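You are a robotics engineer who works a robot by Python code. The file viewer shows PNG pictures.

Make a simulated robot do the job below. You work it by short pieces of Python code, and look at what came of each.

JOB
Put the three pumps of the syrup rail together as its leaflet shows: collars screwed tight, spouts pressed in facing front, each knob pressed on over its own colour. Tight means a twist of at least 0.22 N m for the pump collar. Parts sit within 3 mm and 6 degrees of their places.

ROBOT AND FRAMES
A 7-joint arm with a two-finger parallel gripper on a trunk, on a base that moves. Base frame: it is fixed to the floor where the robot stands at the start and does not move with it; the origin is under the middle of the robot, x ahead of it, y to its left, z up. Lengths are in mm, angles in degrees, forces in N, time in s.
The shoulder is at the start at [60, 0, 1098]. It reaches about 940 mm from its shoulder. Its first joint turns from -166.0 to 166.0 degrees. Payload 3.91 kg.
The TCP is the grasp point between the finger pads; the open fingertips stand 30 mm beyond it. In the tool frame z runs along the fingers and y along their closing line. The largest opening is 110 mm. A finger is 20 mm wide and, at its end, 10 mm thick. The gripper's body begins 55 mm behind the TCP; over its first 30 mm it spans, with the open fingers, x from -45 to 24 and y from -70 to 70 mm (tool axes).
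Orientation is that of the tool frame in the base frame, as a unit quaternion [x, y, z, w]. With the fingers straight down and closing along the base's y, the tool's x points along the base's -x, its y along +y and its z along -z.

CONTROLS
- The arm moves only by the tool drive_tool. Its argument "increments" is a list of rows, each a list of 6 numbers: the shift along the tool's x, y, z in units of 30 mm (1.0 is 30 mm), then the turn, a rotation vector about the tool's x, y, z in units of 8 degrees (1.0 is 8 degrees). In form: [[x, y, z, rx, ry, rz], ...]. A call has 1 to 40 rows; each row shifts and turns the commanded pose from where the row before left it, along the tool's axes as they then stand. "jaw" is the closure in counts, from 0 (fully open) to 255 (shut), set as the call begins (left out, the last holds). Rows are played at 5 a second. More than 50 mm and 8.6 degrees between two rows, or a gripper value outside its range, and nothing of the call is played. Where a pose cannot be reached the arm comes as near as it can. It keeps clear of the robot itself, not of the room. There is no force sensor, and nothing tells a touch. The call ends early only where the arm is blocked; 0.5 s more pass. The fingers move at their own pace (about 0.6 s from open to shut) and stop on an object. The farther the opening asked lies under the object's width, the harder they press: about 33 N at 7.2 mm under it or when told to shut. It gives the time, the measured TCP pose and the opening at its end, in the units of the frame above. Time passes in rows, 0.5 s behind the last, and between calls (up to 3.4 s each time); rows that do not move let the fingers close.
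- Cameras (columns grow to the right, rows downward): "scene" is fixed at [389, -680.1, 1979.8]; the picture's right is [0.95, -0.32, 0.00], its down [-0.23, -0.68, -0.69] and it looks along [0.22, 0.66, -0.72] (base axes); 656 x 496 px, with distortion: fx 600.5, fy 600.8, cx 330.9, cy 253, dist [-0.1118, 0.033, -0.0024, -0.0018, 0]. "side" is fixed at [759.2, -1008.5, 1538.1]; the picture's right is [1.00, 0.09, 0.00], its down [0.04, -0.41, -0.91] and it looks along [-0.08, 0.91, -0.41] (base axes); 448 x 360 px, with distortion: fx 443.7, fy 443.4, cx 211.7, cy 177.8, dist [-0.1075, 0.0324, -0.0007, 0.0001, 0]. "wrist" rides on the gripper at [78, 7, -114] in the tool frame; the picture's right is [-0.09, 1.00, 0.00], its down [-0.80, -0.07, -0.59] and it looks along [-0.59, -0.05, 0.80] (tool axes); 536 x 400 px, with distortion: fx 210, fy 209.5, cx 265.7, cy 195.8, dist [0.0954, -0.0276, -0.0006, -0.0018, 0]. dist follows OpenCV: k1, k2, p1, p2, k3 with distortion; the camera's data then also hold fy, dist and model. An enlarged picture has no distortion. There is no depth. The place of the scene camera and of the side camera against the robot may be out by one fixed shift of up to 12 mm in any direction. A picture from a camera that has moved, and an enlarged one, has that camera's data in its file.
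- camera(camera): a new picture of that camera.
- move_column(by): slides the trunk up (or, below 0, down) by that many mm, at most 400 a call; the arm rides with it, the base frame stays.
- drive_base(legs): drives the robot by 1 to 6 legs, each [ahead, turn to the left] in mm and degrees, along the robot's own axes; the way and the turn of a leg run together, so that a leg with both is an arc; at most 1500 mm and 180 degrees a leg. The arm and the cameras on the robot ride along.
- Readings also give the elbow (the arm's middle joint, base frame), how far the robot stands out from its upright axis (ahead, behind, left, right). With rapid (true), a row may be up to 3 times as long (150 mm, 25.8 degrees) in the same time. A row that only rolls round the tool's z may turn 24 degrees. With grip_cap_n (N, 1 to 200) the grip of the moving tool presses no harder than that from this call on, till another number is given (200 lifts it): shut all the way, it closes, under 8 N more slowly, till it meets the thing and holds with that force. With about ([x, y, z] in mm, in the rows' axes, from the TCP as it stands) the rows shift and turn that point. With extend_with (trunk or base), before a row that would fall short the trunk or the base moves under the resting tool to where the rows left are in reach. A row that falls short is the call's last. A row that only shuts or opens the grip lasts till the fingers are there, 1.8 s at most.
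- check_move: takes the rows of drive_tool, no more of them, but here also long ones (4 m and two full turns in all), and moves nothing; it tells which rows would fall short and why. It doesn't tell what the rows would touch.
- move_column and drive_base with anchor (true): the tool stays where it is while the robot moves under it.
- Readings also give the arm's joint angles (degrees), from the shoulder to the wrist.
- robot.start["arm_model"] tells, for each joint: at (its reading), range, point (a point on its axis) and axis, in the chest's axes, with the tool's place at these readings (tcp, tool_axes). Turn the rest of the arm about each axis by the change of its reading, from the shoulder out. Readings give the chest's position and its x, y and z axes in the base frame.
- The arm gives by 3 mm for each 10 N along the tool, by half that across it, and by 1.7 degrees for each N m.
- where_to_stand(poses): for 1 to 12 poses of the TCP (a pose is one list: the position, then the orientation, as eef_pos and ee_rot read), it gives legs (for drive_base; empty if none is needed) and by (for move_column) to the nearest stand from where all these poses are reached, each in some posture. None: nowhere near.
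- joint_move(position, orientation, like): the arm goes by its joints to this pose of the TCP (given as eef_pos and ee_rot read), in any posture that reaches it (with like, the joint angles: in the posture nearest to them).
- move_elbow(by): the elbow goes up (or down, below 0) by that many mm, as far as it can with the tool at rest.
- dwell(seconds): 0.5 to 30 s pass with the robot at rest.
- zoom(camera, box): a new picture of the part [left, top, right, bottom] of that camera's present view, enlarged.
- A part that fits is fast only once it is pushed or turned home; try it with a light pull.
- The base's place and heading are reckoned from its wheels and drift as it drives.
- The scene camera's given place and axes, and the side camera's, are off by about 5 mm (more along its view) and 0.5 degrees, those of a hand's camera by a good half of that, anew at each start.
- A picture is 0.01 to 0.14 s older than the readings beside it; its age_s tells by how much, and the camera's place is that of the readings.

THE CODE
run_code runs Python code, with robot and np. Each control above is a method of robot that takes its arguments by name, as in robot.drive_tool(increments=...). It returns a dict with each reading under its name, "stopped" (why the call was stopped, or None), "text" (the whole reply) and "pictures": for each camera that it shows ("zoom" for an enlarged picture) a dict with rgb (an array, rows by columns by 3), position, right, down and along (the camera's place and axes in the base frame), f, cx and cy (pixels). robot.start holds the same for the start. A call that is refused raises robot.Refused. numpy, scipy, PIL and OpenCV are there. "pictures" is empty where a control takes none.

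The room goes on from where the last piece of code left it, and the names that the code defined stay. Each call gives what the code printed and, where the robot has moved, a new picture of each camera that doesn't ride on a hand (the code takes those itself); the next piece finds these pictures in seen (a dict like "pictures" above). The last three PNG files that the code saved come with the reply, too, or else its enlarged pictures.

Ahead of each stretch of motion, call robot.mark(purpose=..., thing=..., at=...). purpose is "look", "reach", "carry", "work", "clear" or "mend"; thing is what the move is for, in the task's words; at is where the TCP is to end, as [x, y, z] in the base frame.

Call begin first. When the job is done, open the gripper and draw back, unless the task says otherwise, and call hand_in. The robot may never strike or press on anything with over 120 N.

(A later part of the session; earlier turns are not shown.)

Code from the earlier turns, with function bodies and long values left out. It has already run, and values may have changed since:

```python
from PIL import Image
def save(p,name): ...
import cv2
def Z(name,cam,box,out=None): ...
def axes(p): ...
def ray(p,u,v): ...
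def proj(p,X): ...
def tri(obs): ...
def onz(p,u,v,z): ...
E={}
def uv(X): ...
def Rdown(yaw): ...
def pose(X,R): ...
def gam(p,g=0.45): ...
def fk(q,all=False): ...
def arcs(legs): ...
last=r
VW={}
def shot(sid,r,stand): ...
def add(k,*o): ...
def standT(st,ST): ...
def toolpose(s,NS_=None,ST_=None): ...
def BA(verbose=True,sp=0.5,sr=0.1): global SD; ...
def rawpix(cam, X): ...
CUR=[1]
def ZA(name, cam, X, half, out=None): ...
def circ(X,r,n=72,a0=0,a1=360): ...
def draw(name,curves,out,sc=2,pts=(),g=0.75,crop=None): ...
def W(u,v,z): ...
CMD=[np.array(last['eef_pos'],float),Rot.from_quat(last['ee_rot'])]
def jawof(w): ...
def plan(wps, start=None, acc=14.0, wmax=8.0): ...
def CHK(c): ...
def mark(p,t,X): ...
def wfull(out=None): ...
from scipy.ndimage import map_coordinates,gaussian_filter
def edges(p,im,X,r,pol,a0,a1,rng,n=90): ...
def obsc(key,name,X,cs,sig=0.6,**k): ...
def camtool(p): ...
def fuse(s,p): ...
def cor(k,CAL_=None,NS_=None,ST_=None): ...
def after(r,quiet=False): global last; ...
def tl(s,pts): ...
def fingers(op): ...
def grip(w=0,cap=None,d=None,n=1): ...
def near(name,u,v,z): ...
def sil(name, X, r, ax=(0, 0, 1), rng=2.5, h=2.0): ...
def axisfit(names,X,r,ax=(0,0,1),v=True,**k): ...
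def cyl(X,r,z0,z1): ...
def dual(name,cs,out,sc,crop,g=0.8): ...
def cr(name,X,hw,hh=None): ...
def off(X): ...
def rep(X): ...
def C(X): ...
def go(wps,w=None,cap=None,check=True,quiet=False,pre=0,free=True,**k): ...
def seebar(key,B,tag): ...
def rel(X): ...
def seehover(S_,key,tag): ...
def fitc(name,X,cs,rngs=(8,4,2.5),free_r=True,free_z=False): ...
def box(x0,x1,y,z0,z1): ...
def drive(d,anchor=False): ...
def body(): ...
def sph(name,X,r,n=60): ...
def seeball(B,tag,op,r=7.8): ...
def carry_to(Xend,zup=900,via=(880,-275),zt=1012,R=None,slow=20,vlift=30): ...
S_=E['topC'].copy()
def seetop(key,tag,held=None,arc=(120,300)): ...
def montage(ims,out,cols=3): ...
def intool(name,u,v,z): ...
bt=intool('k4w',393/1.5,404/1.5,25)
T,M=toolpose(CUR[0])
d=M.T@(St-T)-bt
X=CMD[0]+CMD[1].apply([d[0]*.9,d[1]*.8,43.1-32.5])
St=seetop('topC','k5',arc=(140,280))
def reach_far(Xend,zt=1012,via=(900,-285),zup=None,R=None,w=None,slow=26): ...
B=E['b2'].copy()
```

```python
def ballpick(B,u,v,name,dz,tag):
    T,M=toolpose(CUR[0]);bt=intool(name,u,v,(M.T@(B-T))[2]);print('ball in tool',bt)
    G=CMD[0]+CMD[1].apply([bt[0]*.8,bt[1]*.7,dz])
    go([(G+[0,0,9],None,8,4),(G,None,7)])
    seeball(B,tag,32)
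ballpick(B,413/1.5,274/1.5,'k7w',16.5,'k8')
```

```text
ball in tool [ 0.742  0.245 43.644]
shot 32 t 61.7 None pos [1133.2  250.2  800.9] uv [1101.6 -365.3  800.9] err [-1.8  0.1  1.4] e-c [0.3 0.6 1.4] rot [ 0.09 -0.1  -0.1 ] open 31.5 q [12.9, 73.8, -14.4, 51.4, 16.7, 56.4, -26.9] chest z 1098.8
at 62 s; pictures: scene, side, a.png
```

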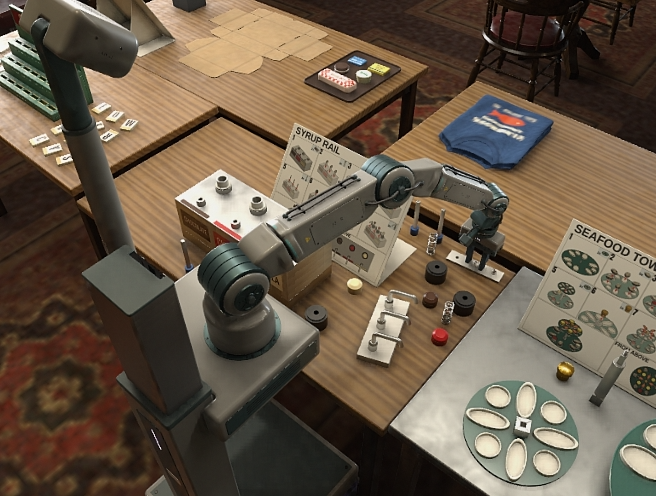

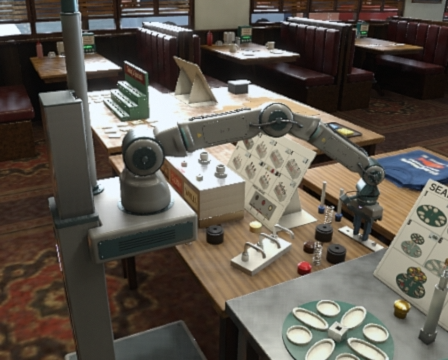

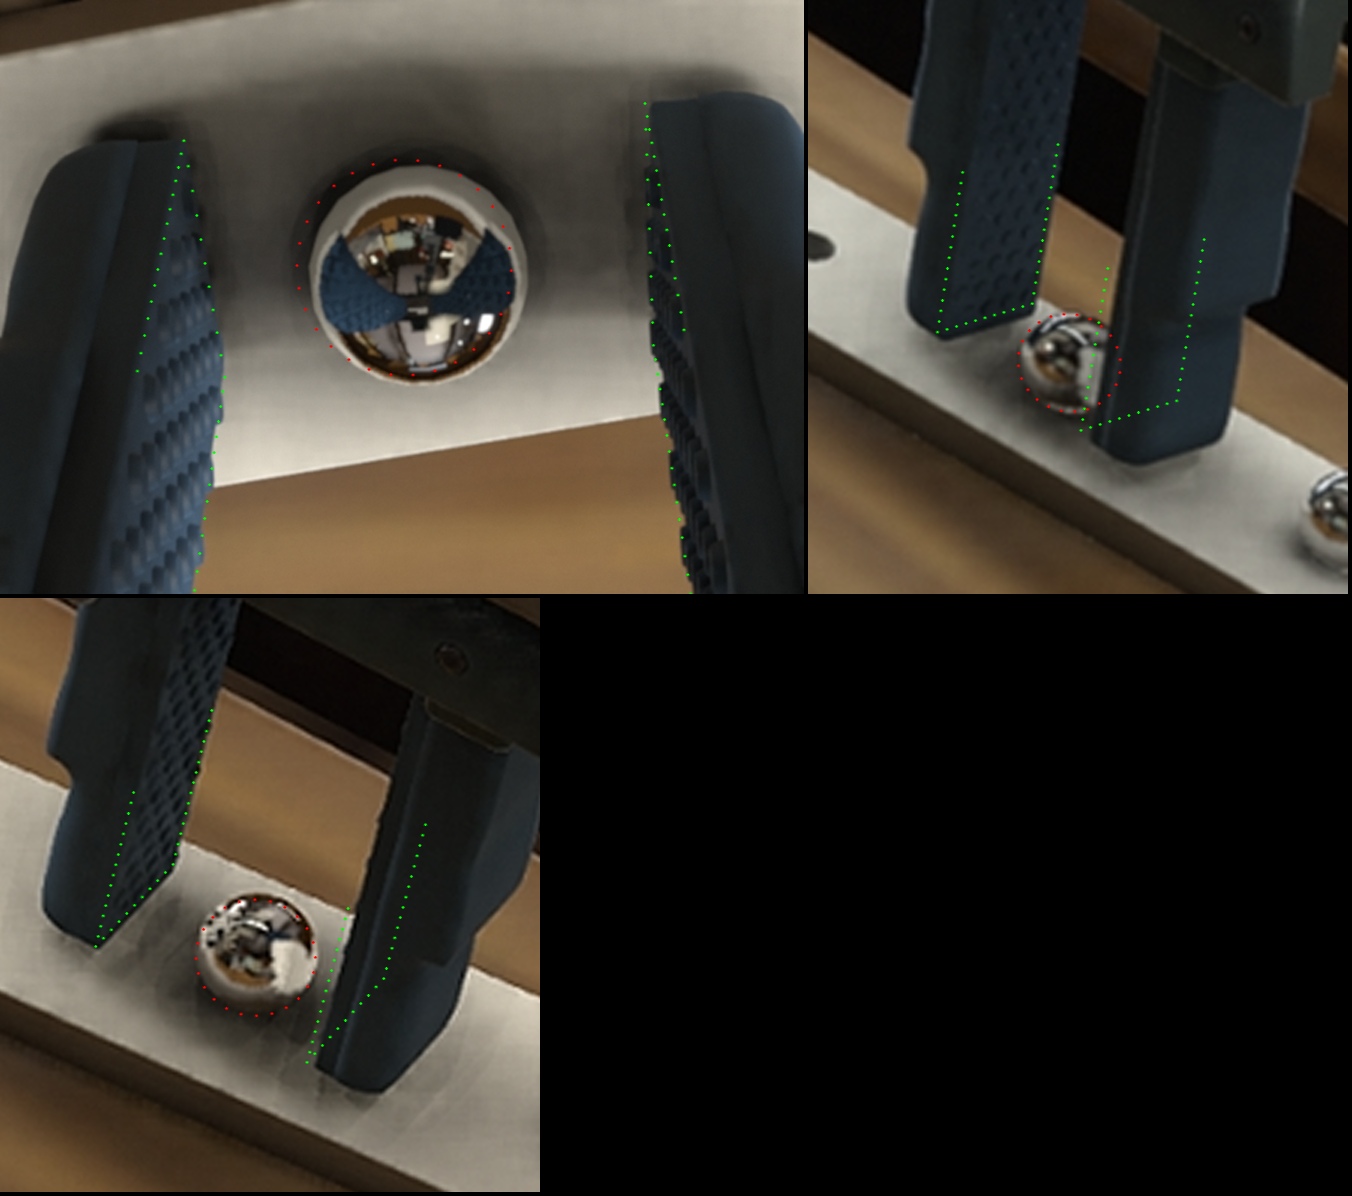

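```python
op=grip(0,cap=15,d=[0,-0.2,1.2],n=3);assert 13<op<16.5
ZA('k9w','wrist',B+[0,0,4],28,'b.png')
S_=E['topR'].copy();mark('carry','valve ball',S_+[0,0,33])
carry_to(S_+[0,0,30+11])
St=seetop('topR','k10',arc=(130,290))
```

```text
shot 33 t 63.0 None pos [1133.9  249.3  799.9] uv [1101.7 -366.4  799.9] err [-1.2 -0.6  1.6] e-c [0.7 1.4 1.5] rot [ 0.11 -0.08 -0.08] open 14.6 q [12.9, 73.8, -14.3, 51.5, 16.6, 56.3, -26.8] chest z 1098.8
shot 34 t 67.6 None pos [590.8 508.4 985.1] uv [767.8 134.2 985.1] err [-1.7  2.5 -0.6] e-c [-0.1 -0.8 -0.5] rot [ 0.09 -0.06 -0.08] open 14.5 q [-48.3, 20.4, -7.7, 121.5, 4.2, 38.4, 37.3] chest z 1098.7
topR (array([595.752, 509.191, 945.995]), array([15.8 , 12.9 , 21.15]), (138, 1.03)) d [-1.073  0.968  0.   ] in tool [-1.949 -2.344 39.073]
at 68 s; pictures: scene, side, b.png, a.png
```

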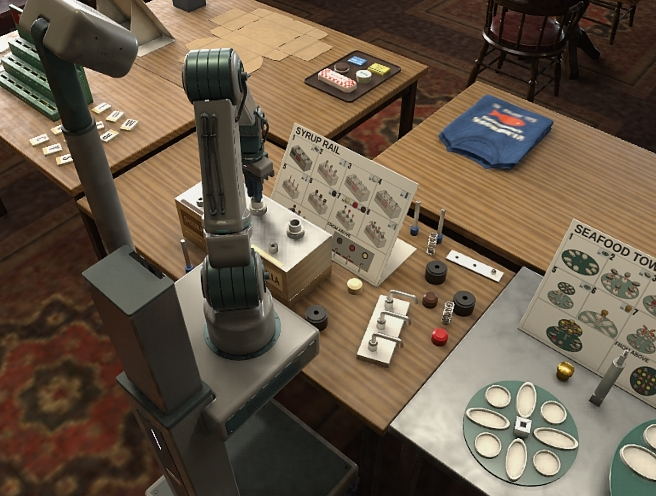

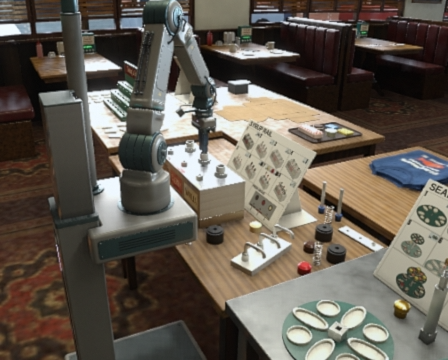

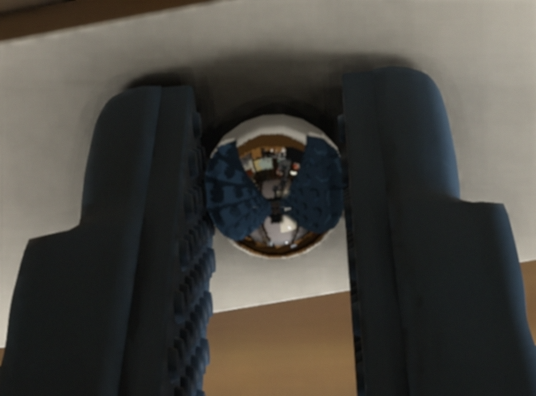

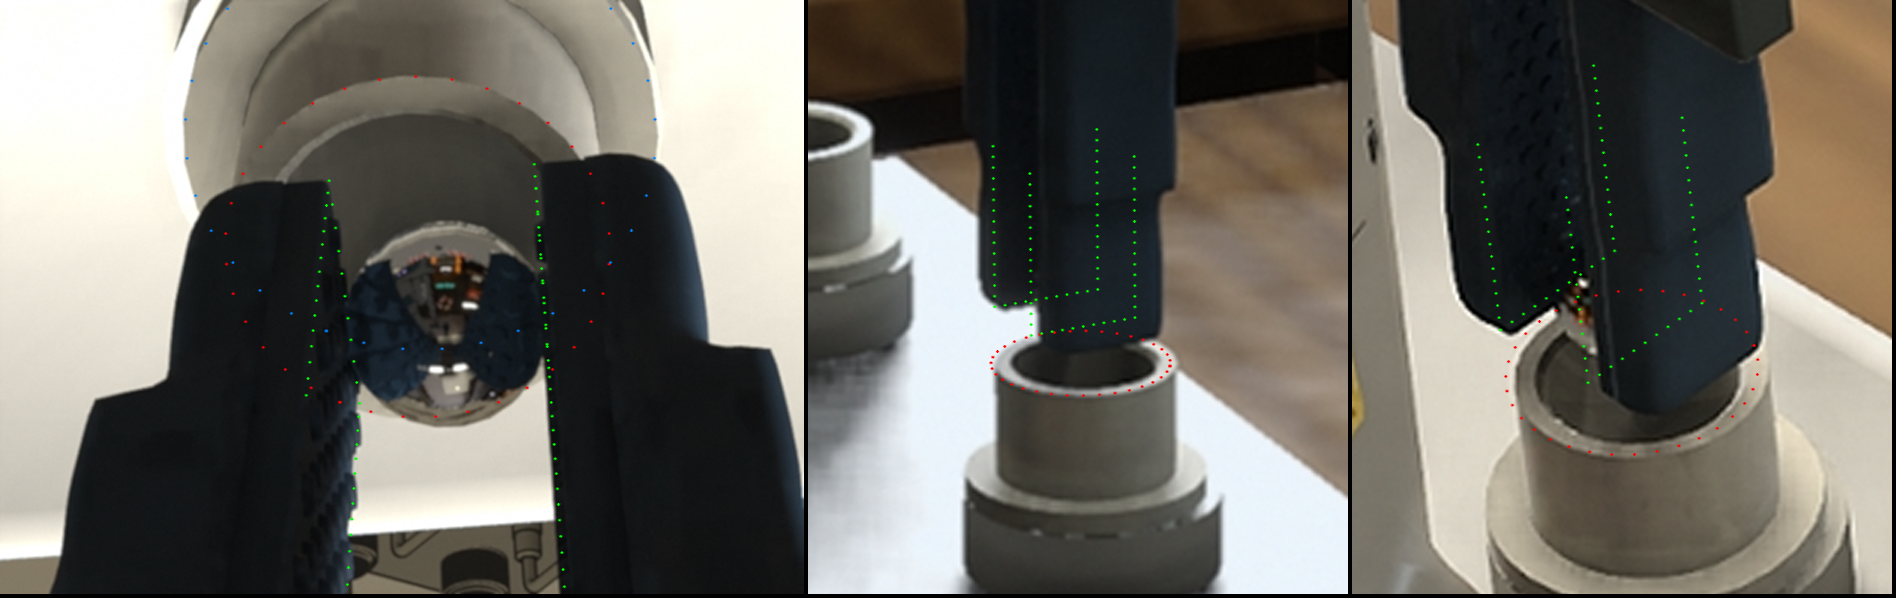

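```python
def balldrop(key,St,name,u,v,tag):
    add(key,(name,*proj(cor(name),St)[0],1.5))
    bt=intool(name,u,v,26);T,M=toolpose(CUR[0]);s=M.T@(St-T);d=s-bt;print('ball',bt,'d',d)
    go([(CMD[0]+CMD[1].apply([d[0]*.8,d[1]*.7,s[2]-33.]),None,5)])
    St=seetop(key,tag,arc=(145,275));T,M=toolpose(CUR[0]);d=M.T@(St-T)-bt;print('left',d)
    assert np.hypot(d[0],d[1])<2.2
    mark('clear','valve ball',St+[0,0,60]);grip(32,n=2);ZA(tag+'x','wrist',St,45,'b.png')
ZA('k10v','wrist',E['topV'],35);obsc('topV','k10v',E['topV'],[(15.8,0,0),(12.9,0,0)],rngs=(16,8,3))
ZA('k10u','side',E['topV'],35);obsc('topV','k10u',E['topV'],[(12.6,0,1)],rngs=(4,3,2))
ZA('k10t','scene',E['topV'],35);obsc('topV','k10t',E['topV'],[(15.8,0,0),(12.9,0,0)],rngs=(5,3,2))
ZA('k10n','wrist',E['nipR'],35);obsc('nipR','k10n',E['nipR'],[(6.15,0,0),(11.85,0,0)],rngs=(16,8,3))
balldrop('topR',St,'k10w',446/1.5,323/1.5,'k11')
```

```text
topV k10v [665.055 392.595 945.904] d [-1.4  0.1  0. ] [15.878 13.157] (161, 0.21)
topV k10u [666.481 392.674 945.904] d [0.  0.2 0. ] [12.761] (90, 0.12)
topV k10t [666.36  391.117 945.904] d [-0.1 -1.4  0. ] [15.804 12.27 ] (180, 0.46)
nipR k10n [526.834 467.012 926.085] d [-0.9  0.9  0. ] [ 6.215 11.925] (173, 0.09)
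ball [-0.845  0.189 26.   ] d [-1.103 -2.533 13.073]
shot 35 t 68.2 None pos [593.7 506.3 979.8] uv [769.3 130.9 979.8] err [-0.4  1.5  0.2] e-c [-1.9  0.6  0. ] rot [ 0.11 -0.14 -0.11] open 14.5 q [-47.8, 20.9, -7.6, 121.8, 4.4, 37.4, 36.7] chest z 1098.7
topR (array([596.156, 508.169, 945.995]), array([15.8 , 12.9 , 21.15]), (144, 0.74)) d [-0.669 -0.055  0.   ] in tool [-0.246 -0.131 33.804]
left [ 0.599 -0.319  7.804]
shot 36 t 69.0 None pos [593.7 506.5 979.6] uv [769.3 131.1 979.6] err [-0.4  1.7  0. ] e-c [-1.8  0.6  0. ] rot [ 0.1  -0.14 -0.11] open 31.5 q [-47.8, 21.0, -7.6, 121.8, 4.4, 37.4, 36.7] chest z 1098.7
at 69 s; pictures: scene, side, a.png, b.png
```

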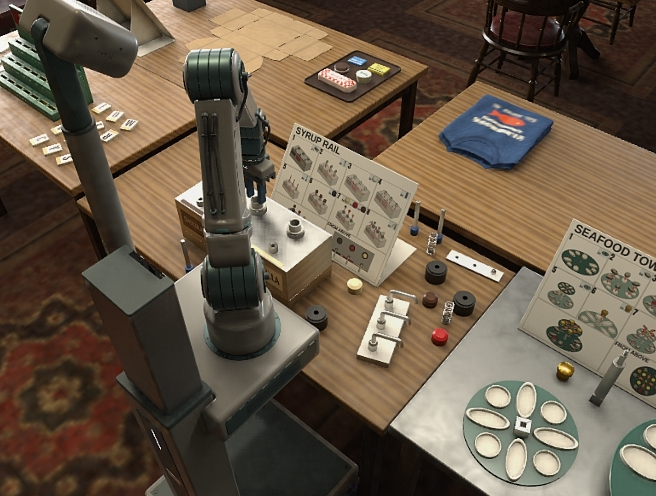

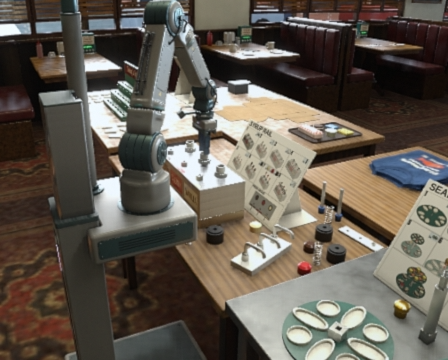

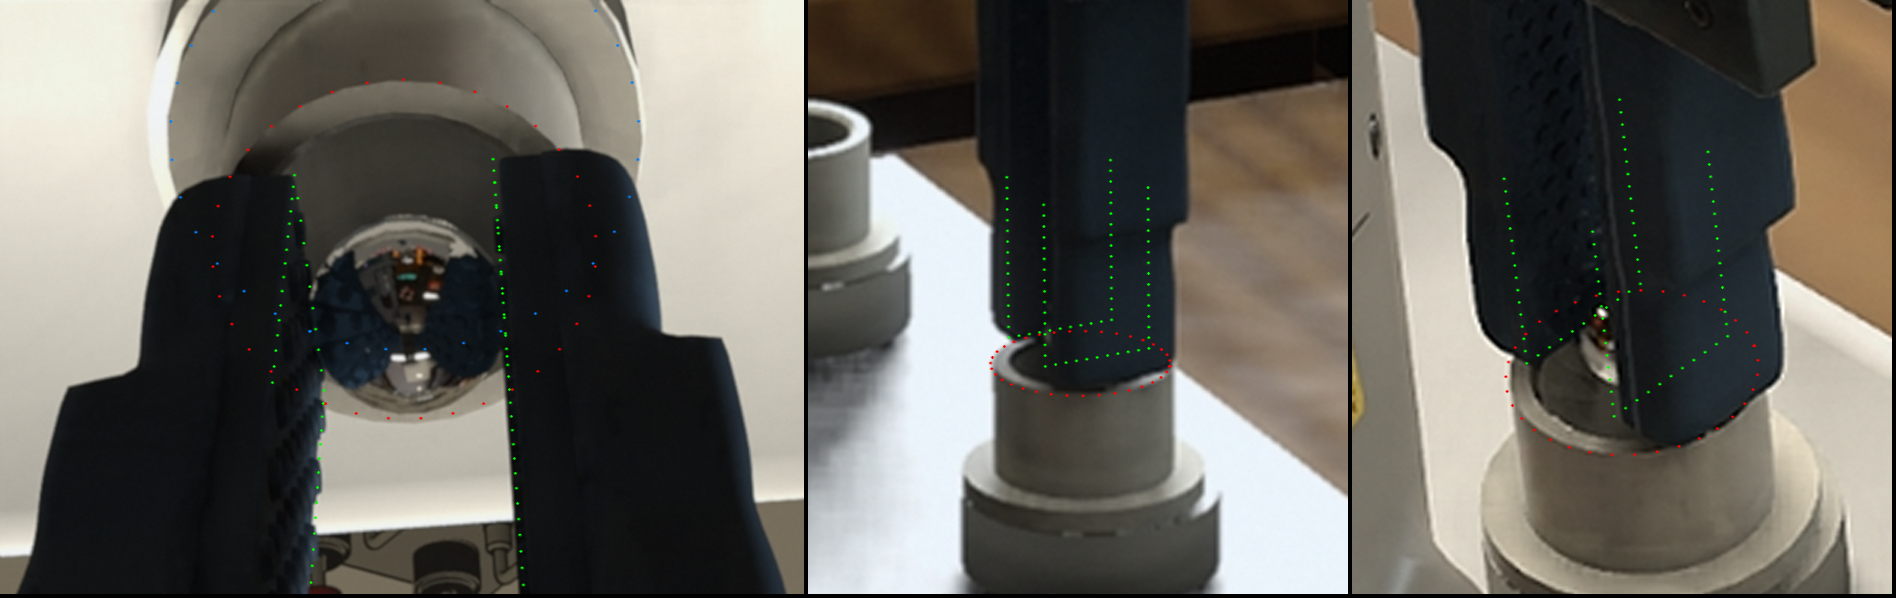

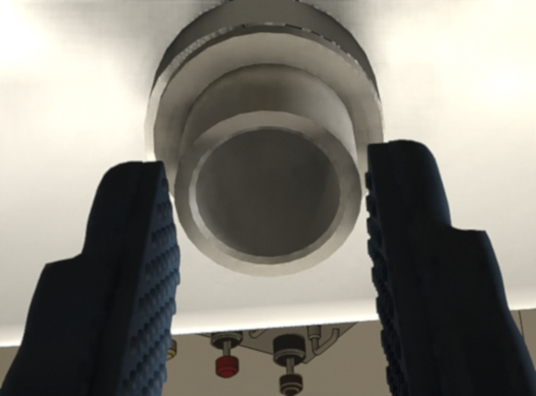

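```python
Z('lf','wrist',[215,185,320,240],'b.png');VW['lf']=('wrist',CUR[0])
B=E['b3']+[0.3,0.8,0.8];mark('reach','valve ball',B+[0,0,25.5])
reach_far(B+[0,0,25.5+20],via=(900,-300))
seeball(B,'k12',32)
```

```text
shot 37 t 74.0 None pos [1171.2  206.3  816.3] uv [1111.7 -422.5  816.3] err [ 1.3 -0.8 -0.1] e-c [-1.   0.9  0.7] rot [ 0.08  0.01 -0.13] open 31.5 q [18.5, 79.6, -14.9, 35.8, 16.1, 65.9, -28.4] chest z 1098.9
at 74 s; pictures: scene, side, b.png, a.png
```

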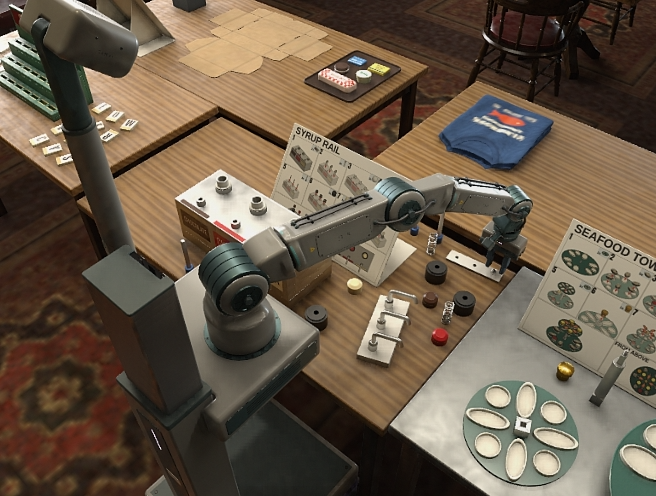

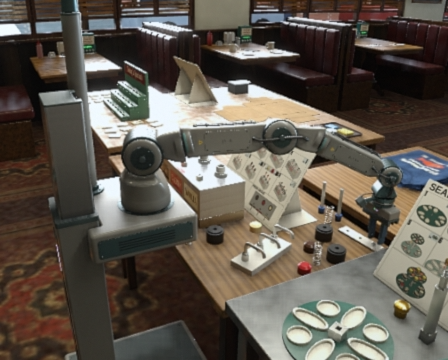

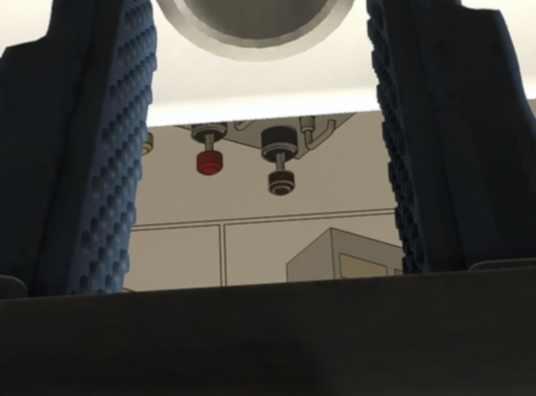

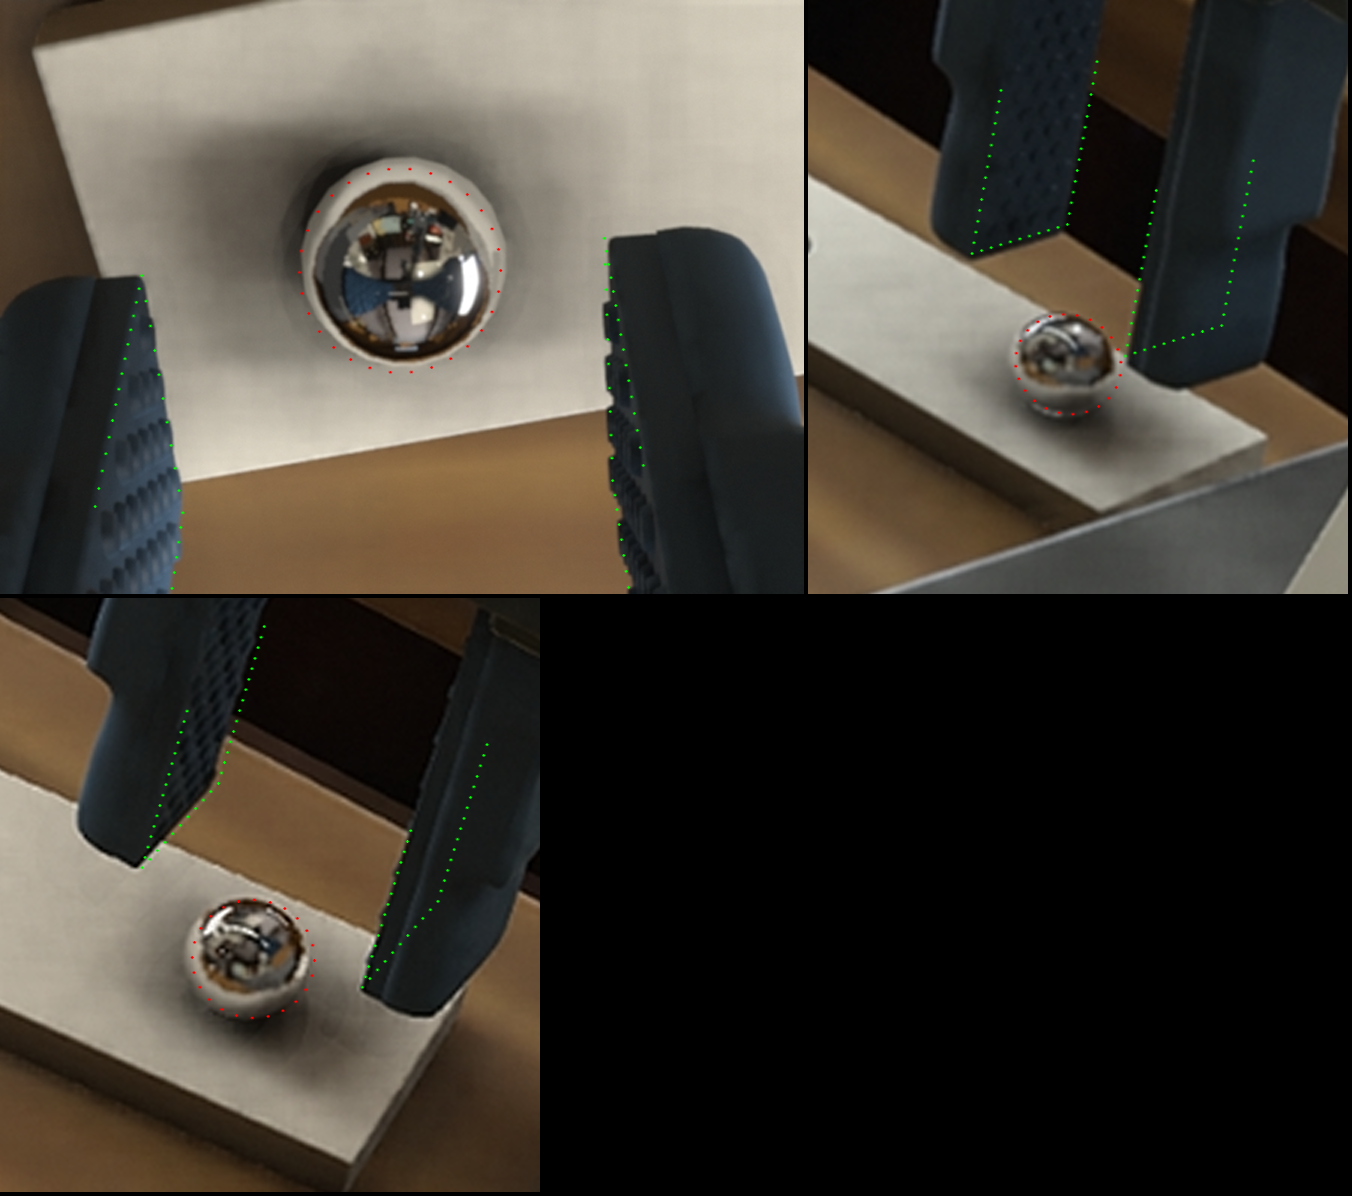

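```python
ballpick(B,404/1.5,261/1.5,'k12w',18.6,'k13')
```

```text
ball in tool [ 2.381  1.732 44.162]
shot 38 t 74.9 None pos [1168.7  207.6  798.1] uv [1110.2 -420.   798.1] err [1.  0.5 0.3] e-c [-2.1  0.5  0.3] rot [ 0.13 -0.01 -0.07] open 31.5 q [18.5, 81.2, -14.7, 35.3, 16.1, 64.7, -28.3] chest z 1098.9
at 75 s; pictures: scene, side, a.png
```

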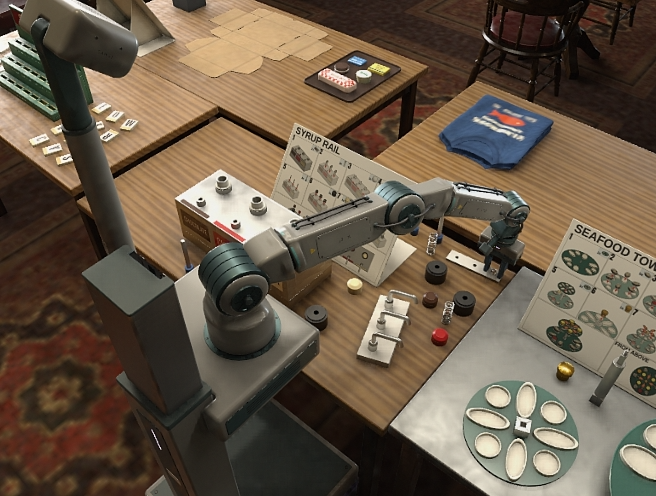

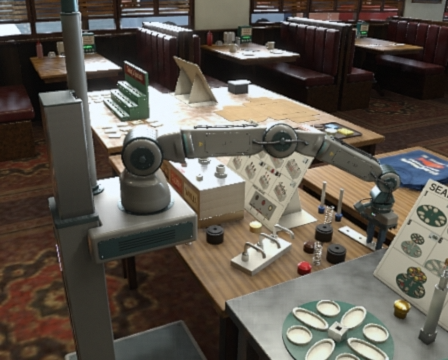

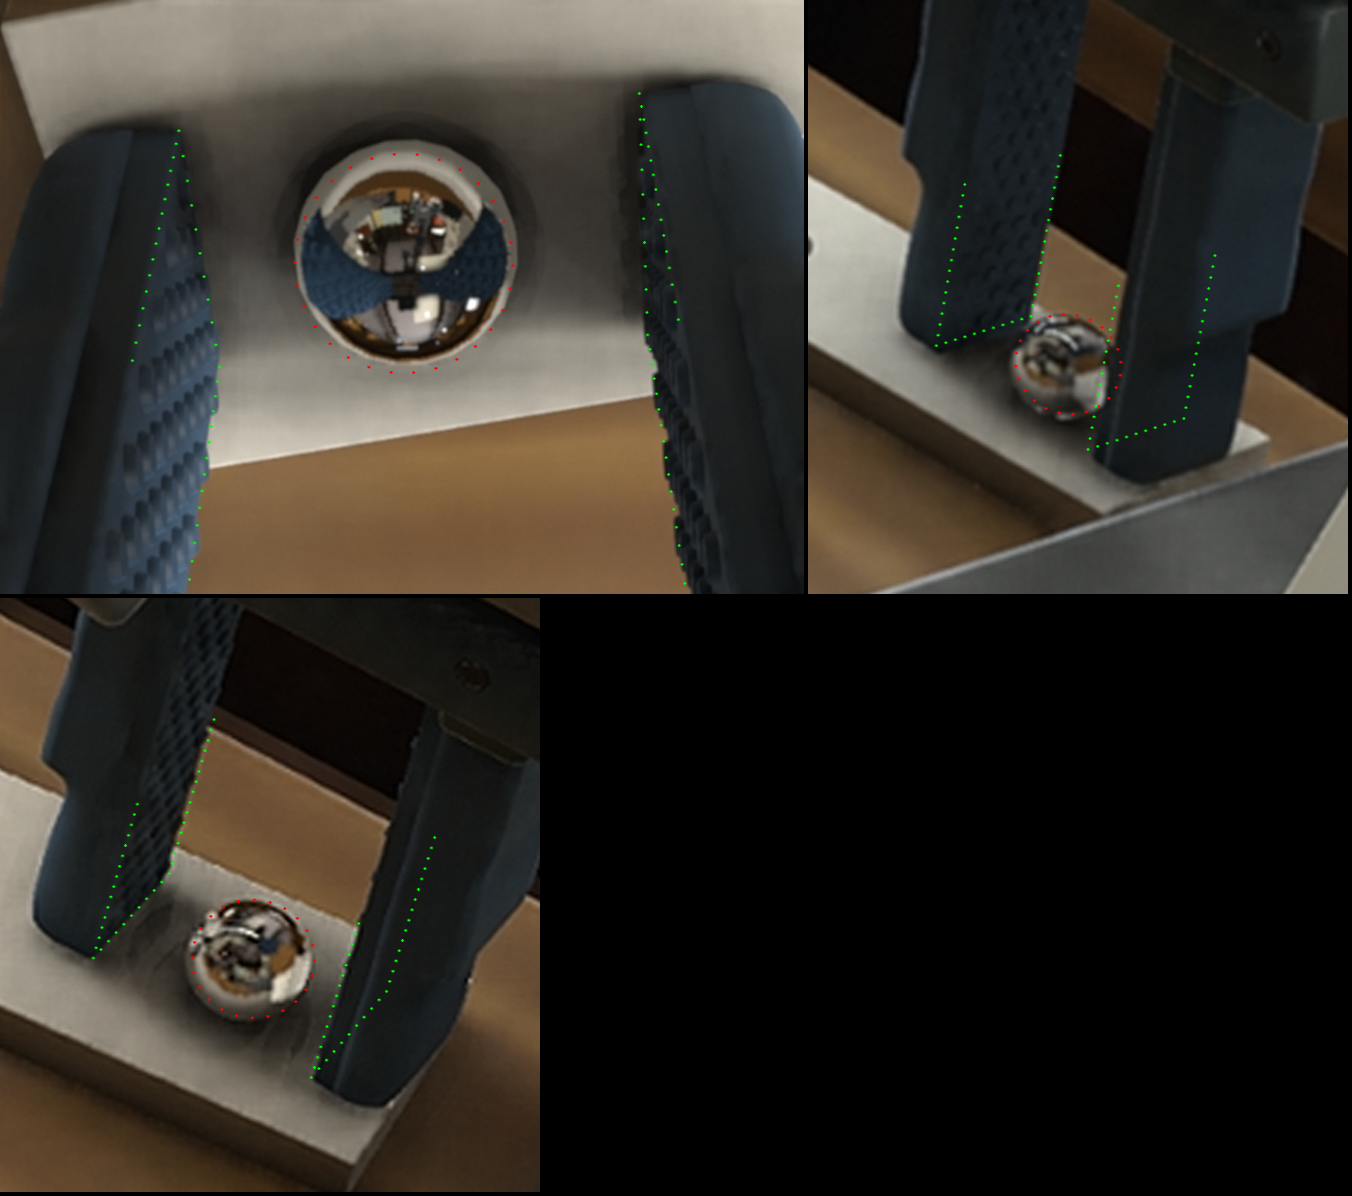

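```python
op=grip(0,cap=15,d=[0,-0.4,-0.6],n=3);assert 13<op<16.5
S_=E['topV'].copy();mark('carry','valve ball',S_+[0,0,33])
carry_to(S_+[0,0,30+11],via=(900,-300))
St=seetop('topV','k14',arc=(130,290))
```

```text
shot 39 t 76.9 None pos [1167.7  207.9  799.5] uv [1109.5 -419.3  799.5] err [-0.2  1.1  1.1] e-c [ 0.4 -0.9 -0.7] rot [ 0.09 -0.   -0.09] open 14.8 q [18.4, 80.7, -14.7, 36.1, 16.1, 64.3, -28.4] chest z 1098.9
shot 40 t 81.1 None pos [662.8 390.4 988.3] uv [769.2  -4.  988.3] err [-1.5  1.3  1.7] e-c [-3.1  0.3 -0.9] rot [ 0.09 -0.03 -0.12] open 14.8 q [-32.1, 11.8, -9.2, 134.1, 3.3, 34.2, 20.0] chest z 1098.4
topV (array([665.601, 393.418, 945.904]), array([15.8 , 12.9 , 21.15]), (87, 0.91)) d [-0.843  0.942  0.   ] in tool [-1.029  0.603 42.366]
at 81 s; pictures: scene, side, a.png
```

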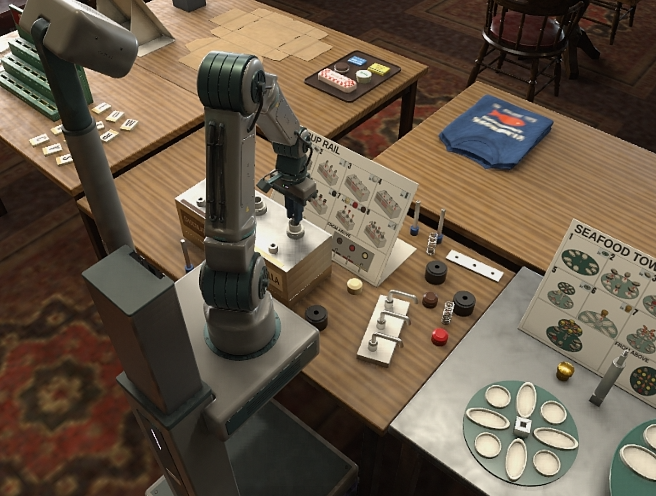

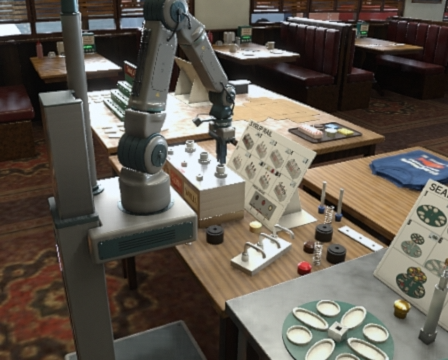

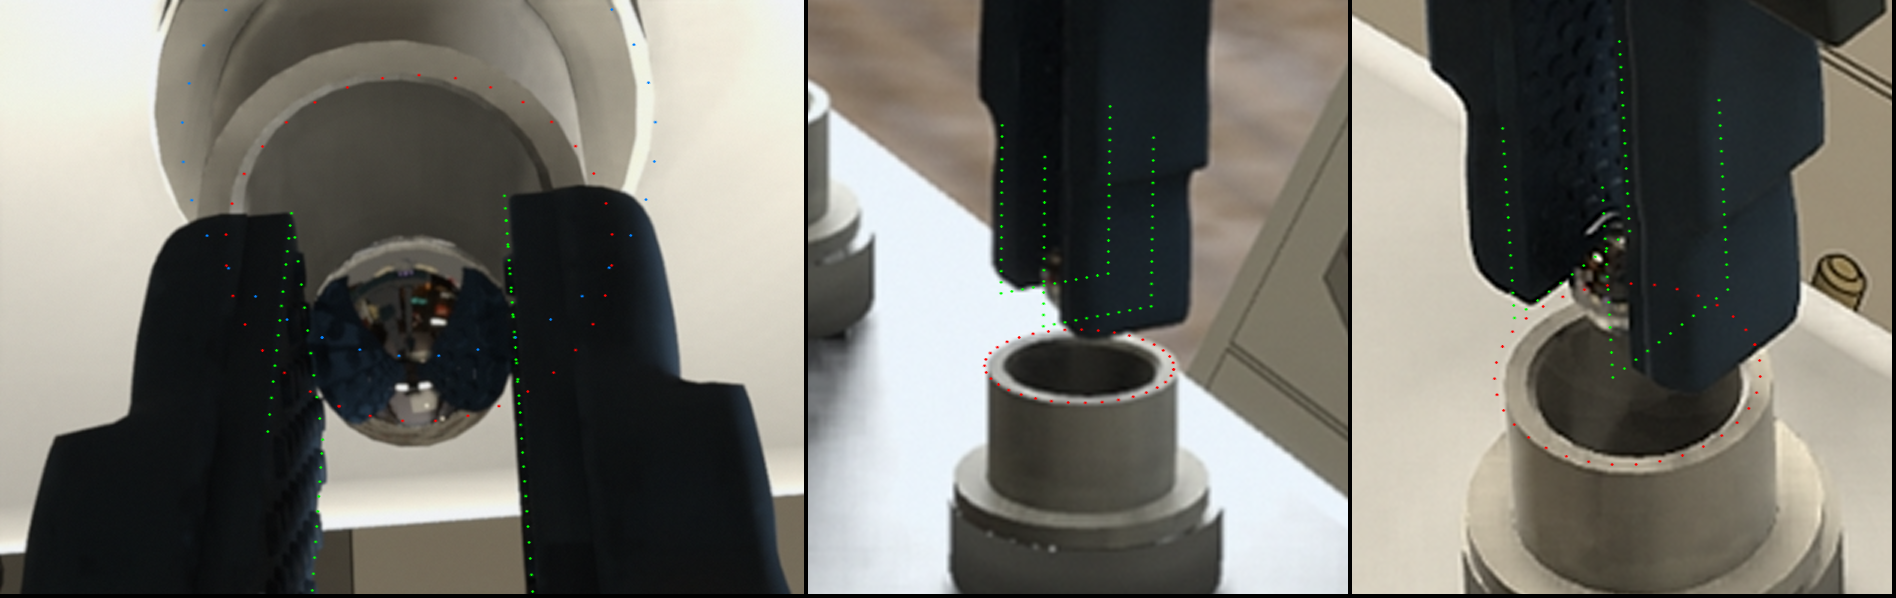

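```python
def search(name,X,cs,R=5.,st=.25,dzs=(0,)):
    p=cor(name);im=gaussian_filter(p['rgb'].astype(float),(1.5,1.5,0));gy,gx=np.gradient(im,axis=(0,1))
    pts=[];nr=[]
    for c in cs:
        a=c[3:5] if len(c)>3 else (0,355);q=circ(np.array(X)+[0,0,c[1]],c[0],50,*a);q2=circ(np.array(X)+[0,0,c[1]],c[0],50,a[0]+.5,a[1]+.5)
        t=proj(p,q2)-proj(p,q);t/=np.linalg.norm(t,axis=1)[:,None];pts.append(q);nr.append(np.stack([t[:,1],-t[:,0]],1))
    pts=np.concatenate(pts);nr=np.concatenate(nr);g=np.arange(-R,R+.01,st);D=np.array([[a,b,z] for a in g for b in g for z in dzs])
    u=proj(p,(D[:,None]+pts[None]).reshape(-1,3));co=[u[:,1],u[:,0]];N=np.tile(nr,(len(D),1))
    s=np.sqrt(sum((map_coordinates(gx[...,c],co,order=1)*N[:,0]+map_coordinates(gy[...,c],co,order=1)*N[:,1])**2 for c in range(3)))
    sc=np.sqrt(np.minimum(s,15)).reshape(len(D),-1).mean(1);return np.array(X)+D[np.argmax(sc)]
def seetop(key,tag,held=None,arc=(120,300),X=None):
    S_=E[key] if X is None else X;ZA(tag+'w','wrist',S_+[0,0,-3],36);ZA(tag+'d','side',S_+[0,0,10],30);ZA(tag+'s','scene',S_+[0,0,10],30)
    yaw=np.degrees(np.arctan2(*toolpose(CUR[0])[1][1::-1,0]))%360-210.8;arc=(arc[0]+yaw,arc[1]+yaw)
    cs=[(15.9,0,0,*arc),(13.1,0,0,*arc),(21.3,-20,0,*arc),(15.9,-20,0,arc[0]+15,arc[1]-15)]
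    X0=search(tag+'w',S_,cs)
    a=fitc(tag+'w',X0,cs,rngs=(4,3),free_r=False);T,M=toolpose(CUR[0])
    print(key,a[0],a[2],'d',a[0]-S_,'in tool',M.T@(a[0]-T));S_=a[0]
    cs=[circ(S_,15.9,36),tl(CUR[0],fingers(last['opening']+1))]+(held or [])
    montage([draw(tag+'w',cs+[circ(S_-[0,0,20],21.3,36),circ(S_,13.1,36)],None,sc=1.5,g=1.),draw(tag+'d',cs,None,sc=3,crop=cr(tag+'d',S_+[0,0,12],90,99),g=1),draw(tag+'s',cs,None,sc=3,crop=cr(tag+'s',S_+[0,0,12],90,99),g=1)],'a.png',3)
    return S_
St=seetop('topV','k15',arc=(130,290))
print(fitc('k15w',St,[(15.9,0,0,130,290),(13.1,0,0,130,290),(21.3,-20,0,130,290),(15.9,-20,0,145,275)],rngs=(4,3),free_r=False,free_z=True))
```

```text
topV [664.082 390.352 945.904] (294, 0.46) d [-2.363 -2.125  0.   ] in tool [ 1.845 -1.254 42.361]
(array([663.853, 390.274, 946.571]), array([15.9, 13.1, 21.3, 15.9]), (296, 0.51))
at 81 s; pictures: a.png
```

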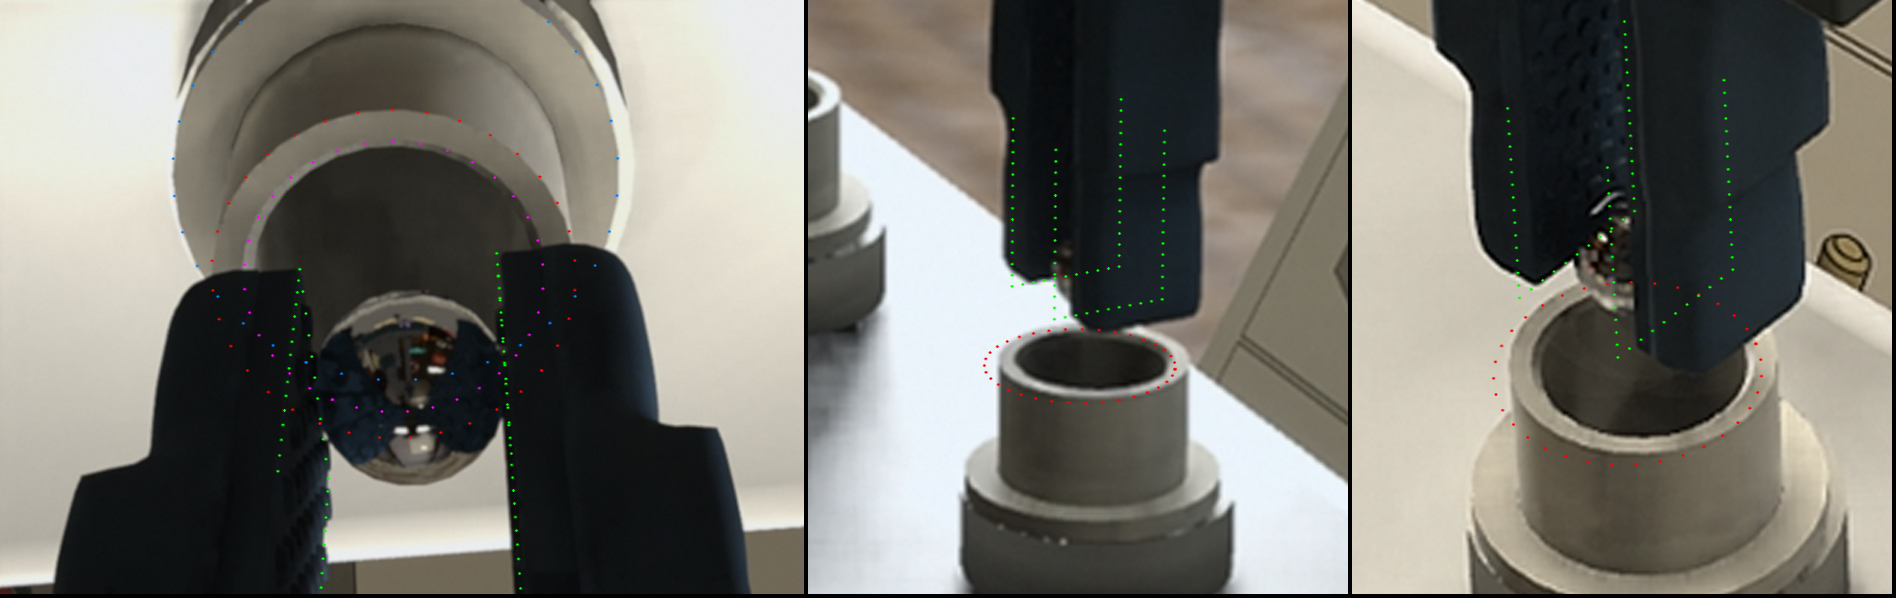

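```python
ZA('k15n','wrist',E['nipV'],35);NCc=[(6.15,0,0),(11.85,0,0)];obsc('nipV','k15n',search('k15n',E['nipV'],NCc),NCc,rngs=(4,3))
balldrop('topV',St,'k15w',410/1.5,388/1.5,'k16')
ZA('s22','scene',E['spr3']-[0,0,30],70);ZA('d22','side',E['spr3']-[0,0,30],70)
s_=E['spr3'];print(s_,uv(s_))
cs=[circ(s_,10.8,36),circ(np.r_[s_[:2],759],10.8,36)]
montage([draw('s22',cs,None,sc=1.5),draw('d22',cs,None,sc=2)],'c.png',2)
```

```text
nipV k15n [594.927 349.396 926.015] d [ 0. -0.  0.] [ 6.206 11.9  ] (168, 0.07)
ball [ 0.555  0.178 26.   ] d [ 1.29  -1.432 16.361]
shot 41 t 82.0 None pos [663.7 387.  977.3] uv [768.2  -7.4 977.3] err [-0.2 -0.8  0.1] e-c [-0.9 -0.6 -0.2] rot [ 0.12 -0.11 -0.09] open 14.8 q [-31.7, 13.0, -9.0, 135.1, 3.8, 32.0, 19.3] chest z 1098.4
topV [665.347 389.692 945.904] (255, 0.29) d [-1.097 -2.785  0.   ] in tool [ 0.124  0.975 31.412]
left [-0.431  0.797  5.412]
shot 42 t 83.1 None pos [663.5 387.  977.3] uv [768.1  -7.3 977.3] err [-0.3 -0.7  0. ] e-c [-0.9 -0.7 -0.1] rot [ 0.12 -0.11 -0.08] open 31.6 q [-31.7, 13.0, -9.0, 135.1, 3.8, 32.0, 19.3] chest z 1098.4
[975.191 105.608 828.385] [ 891.76  -408.58   828.385]
at 83 s; pictures: scene, side, a.png, b.png, c.png
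```

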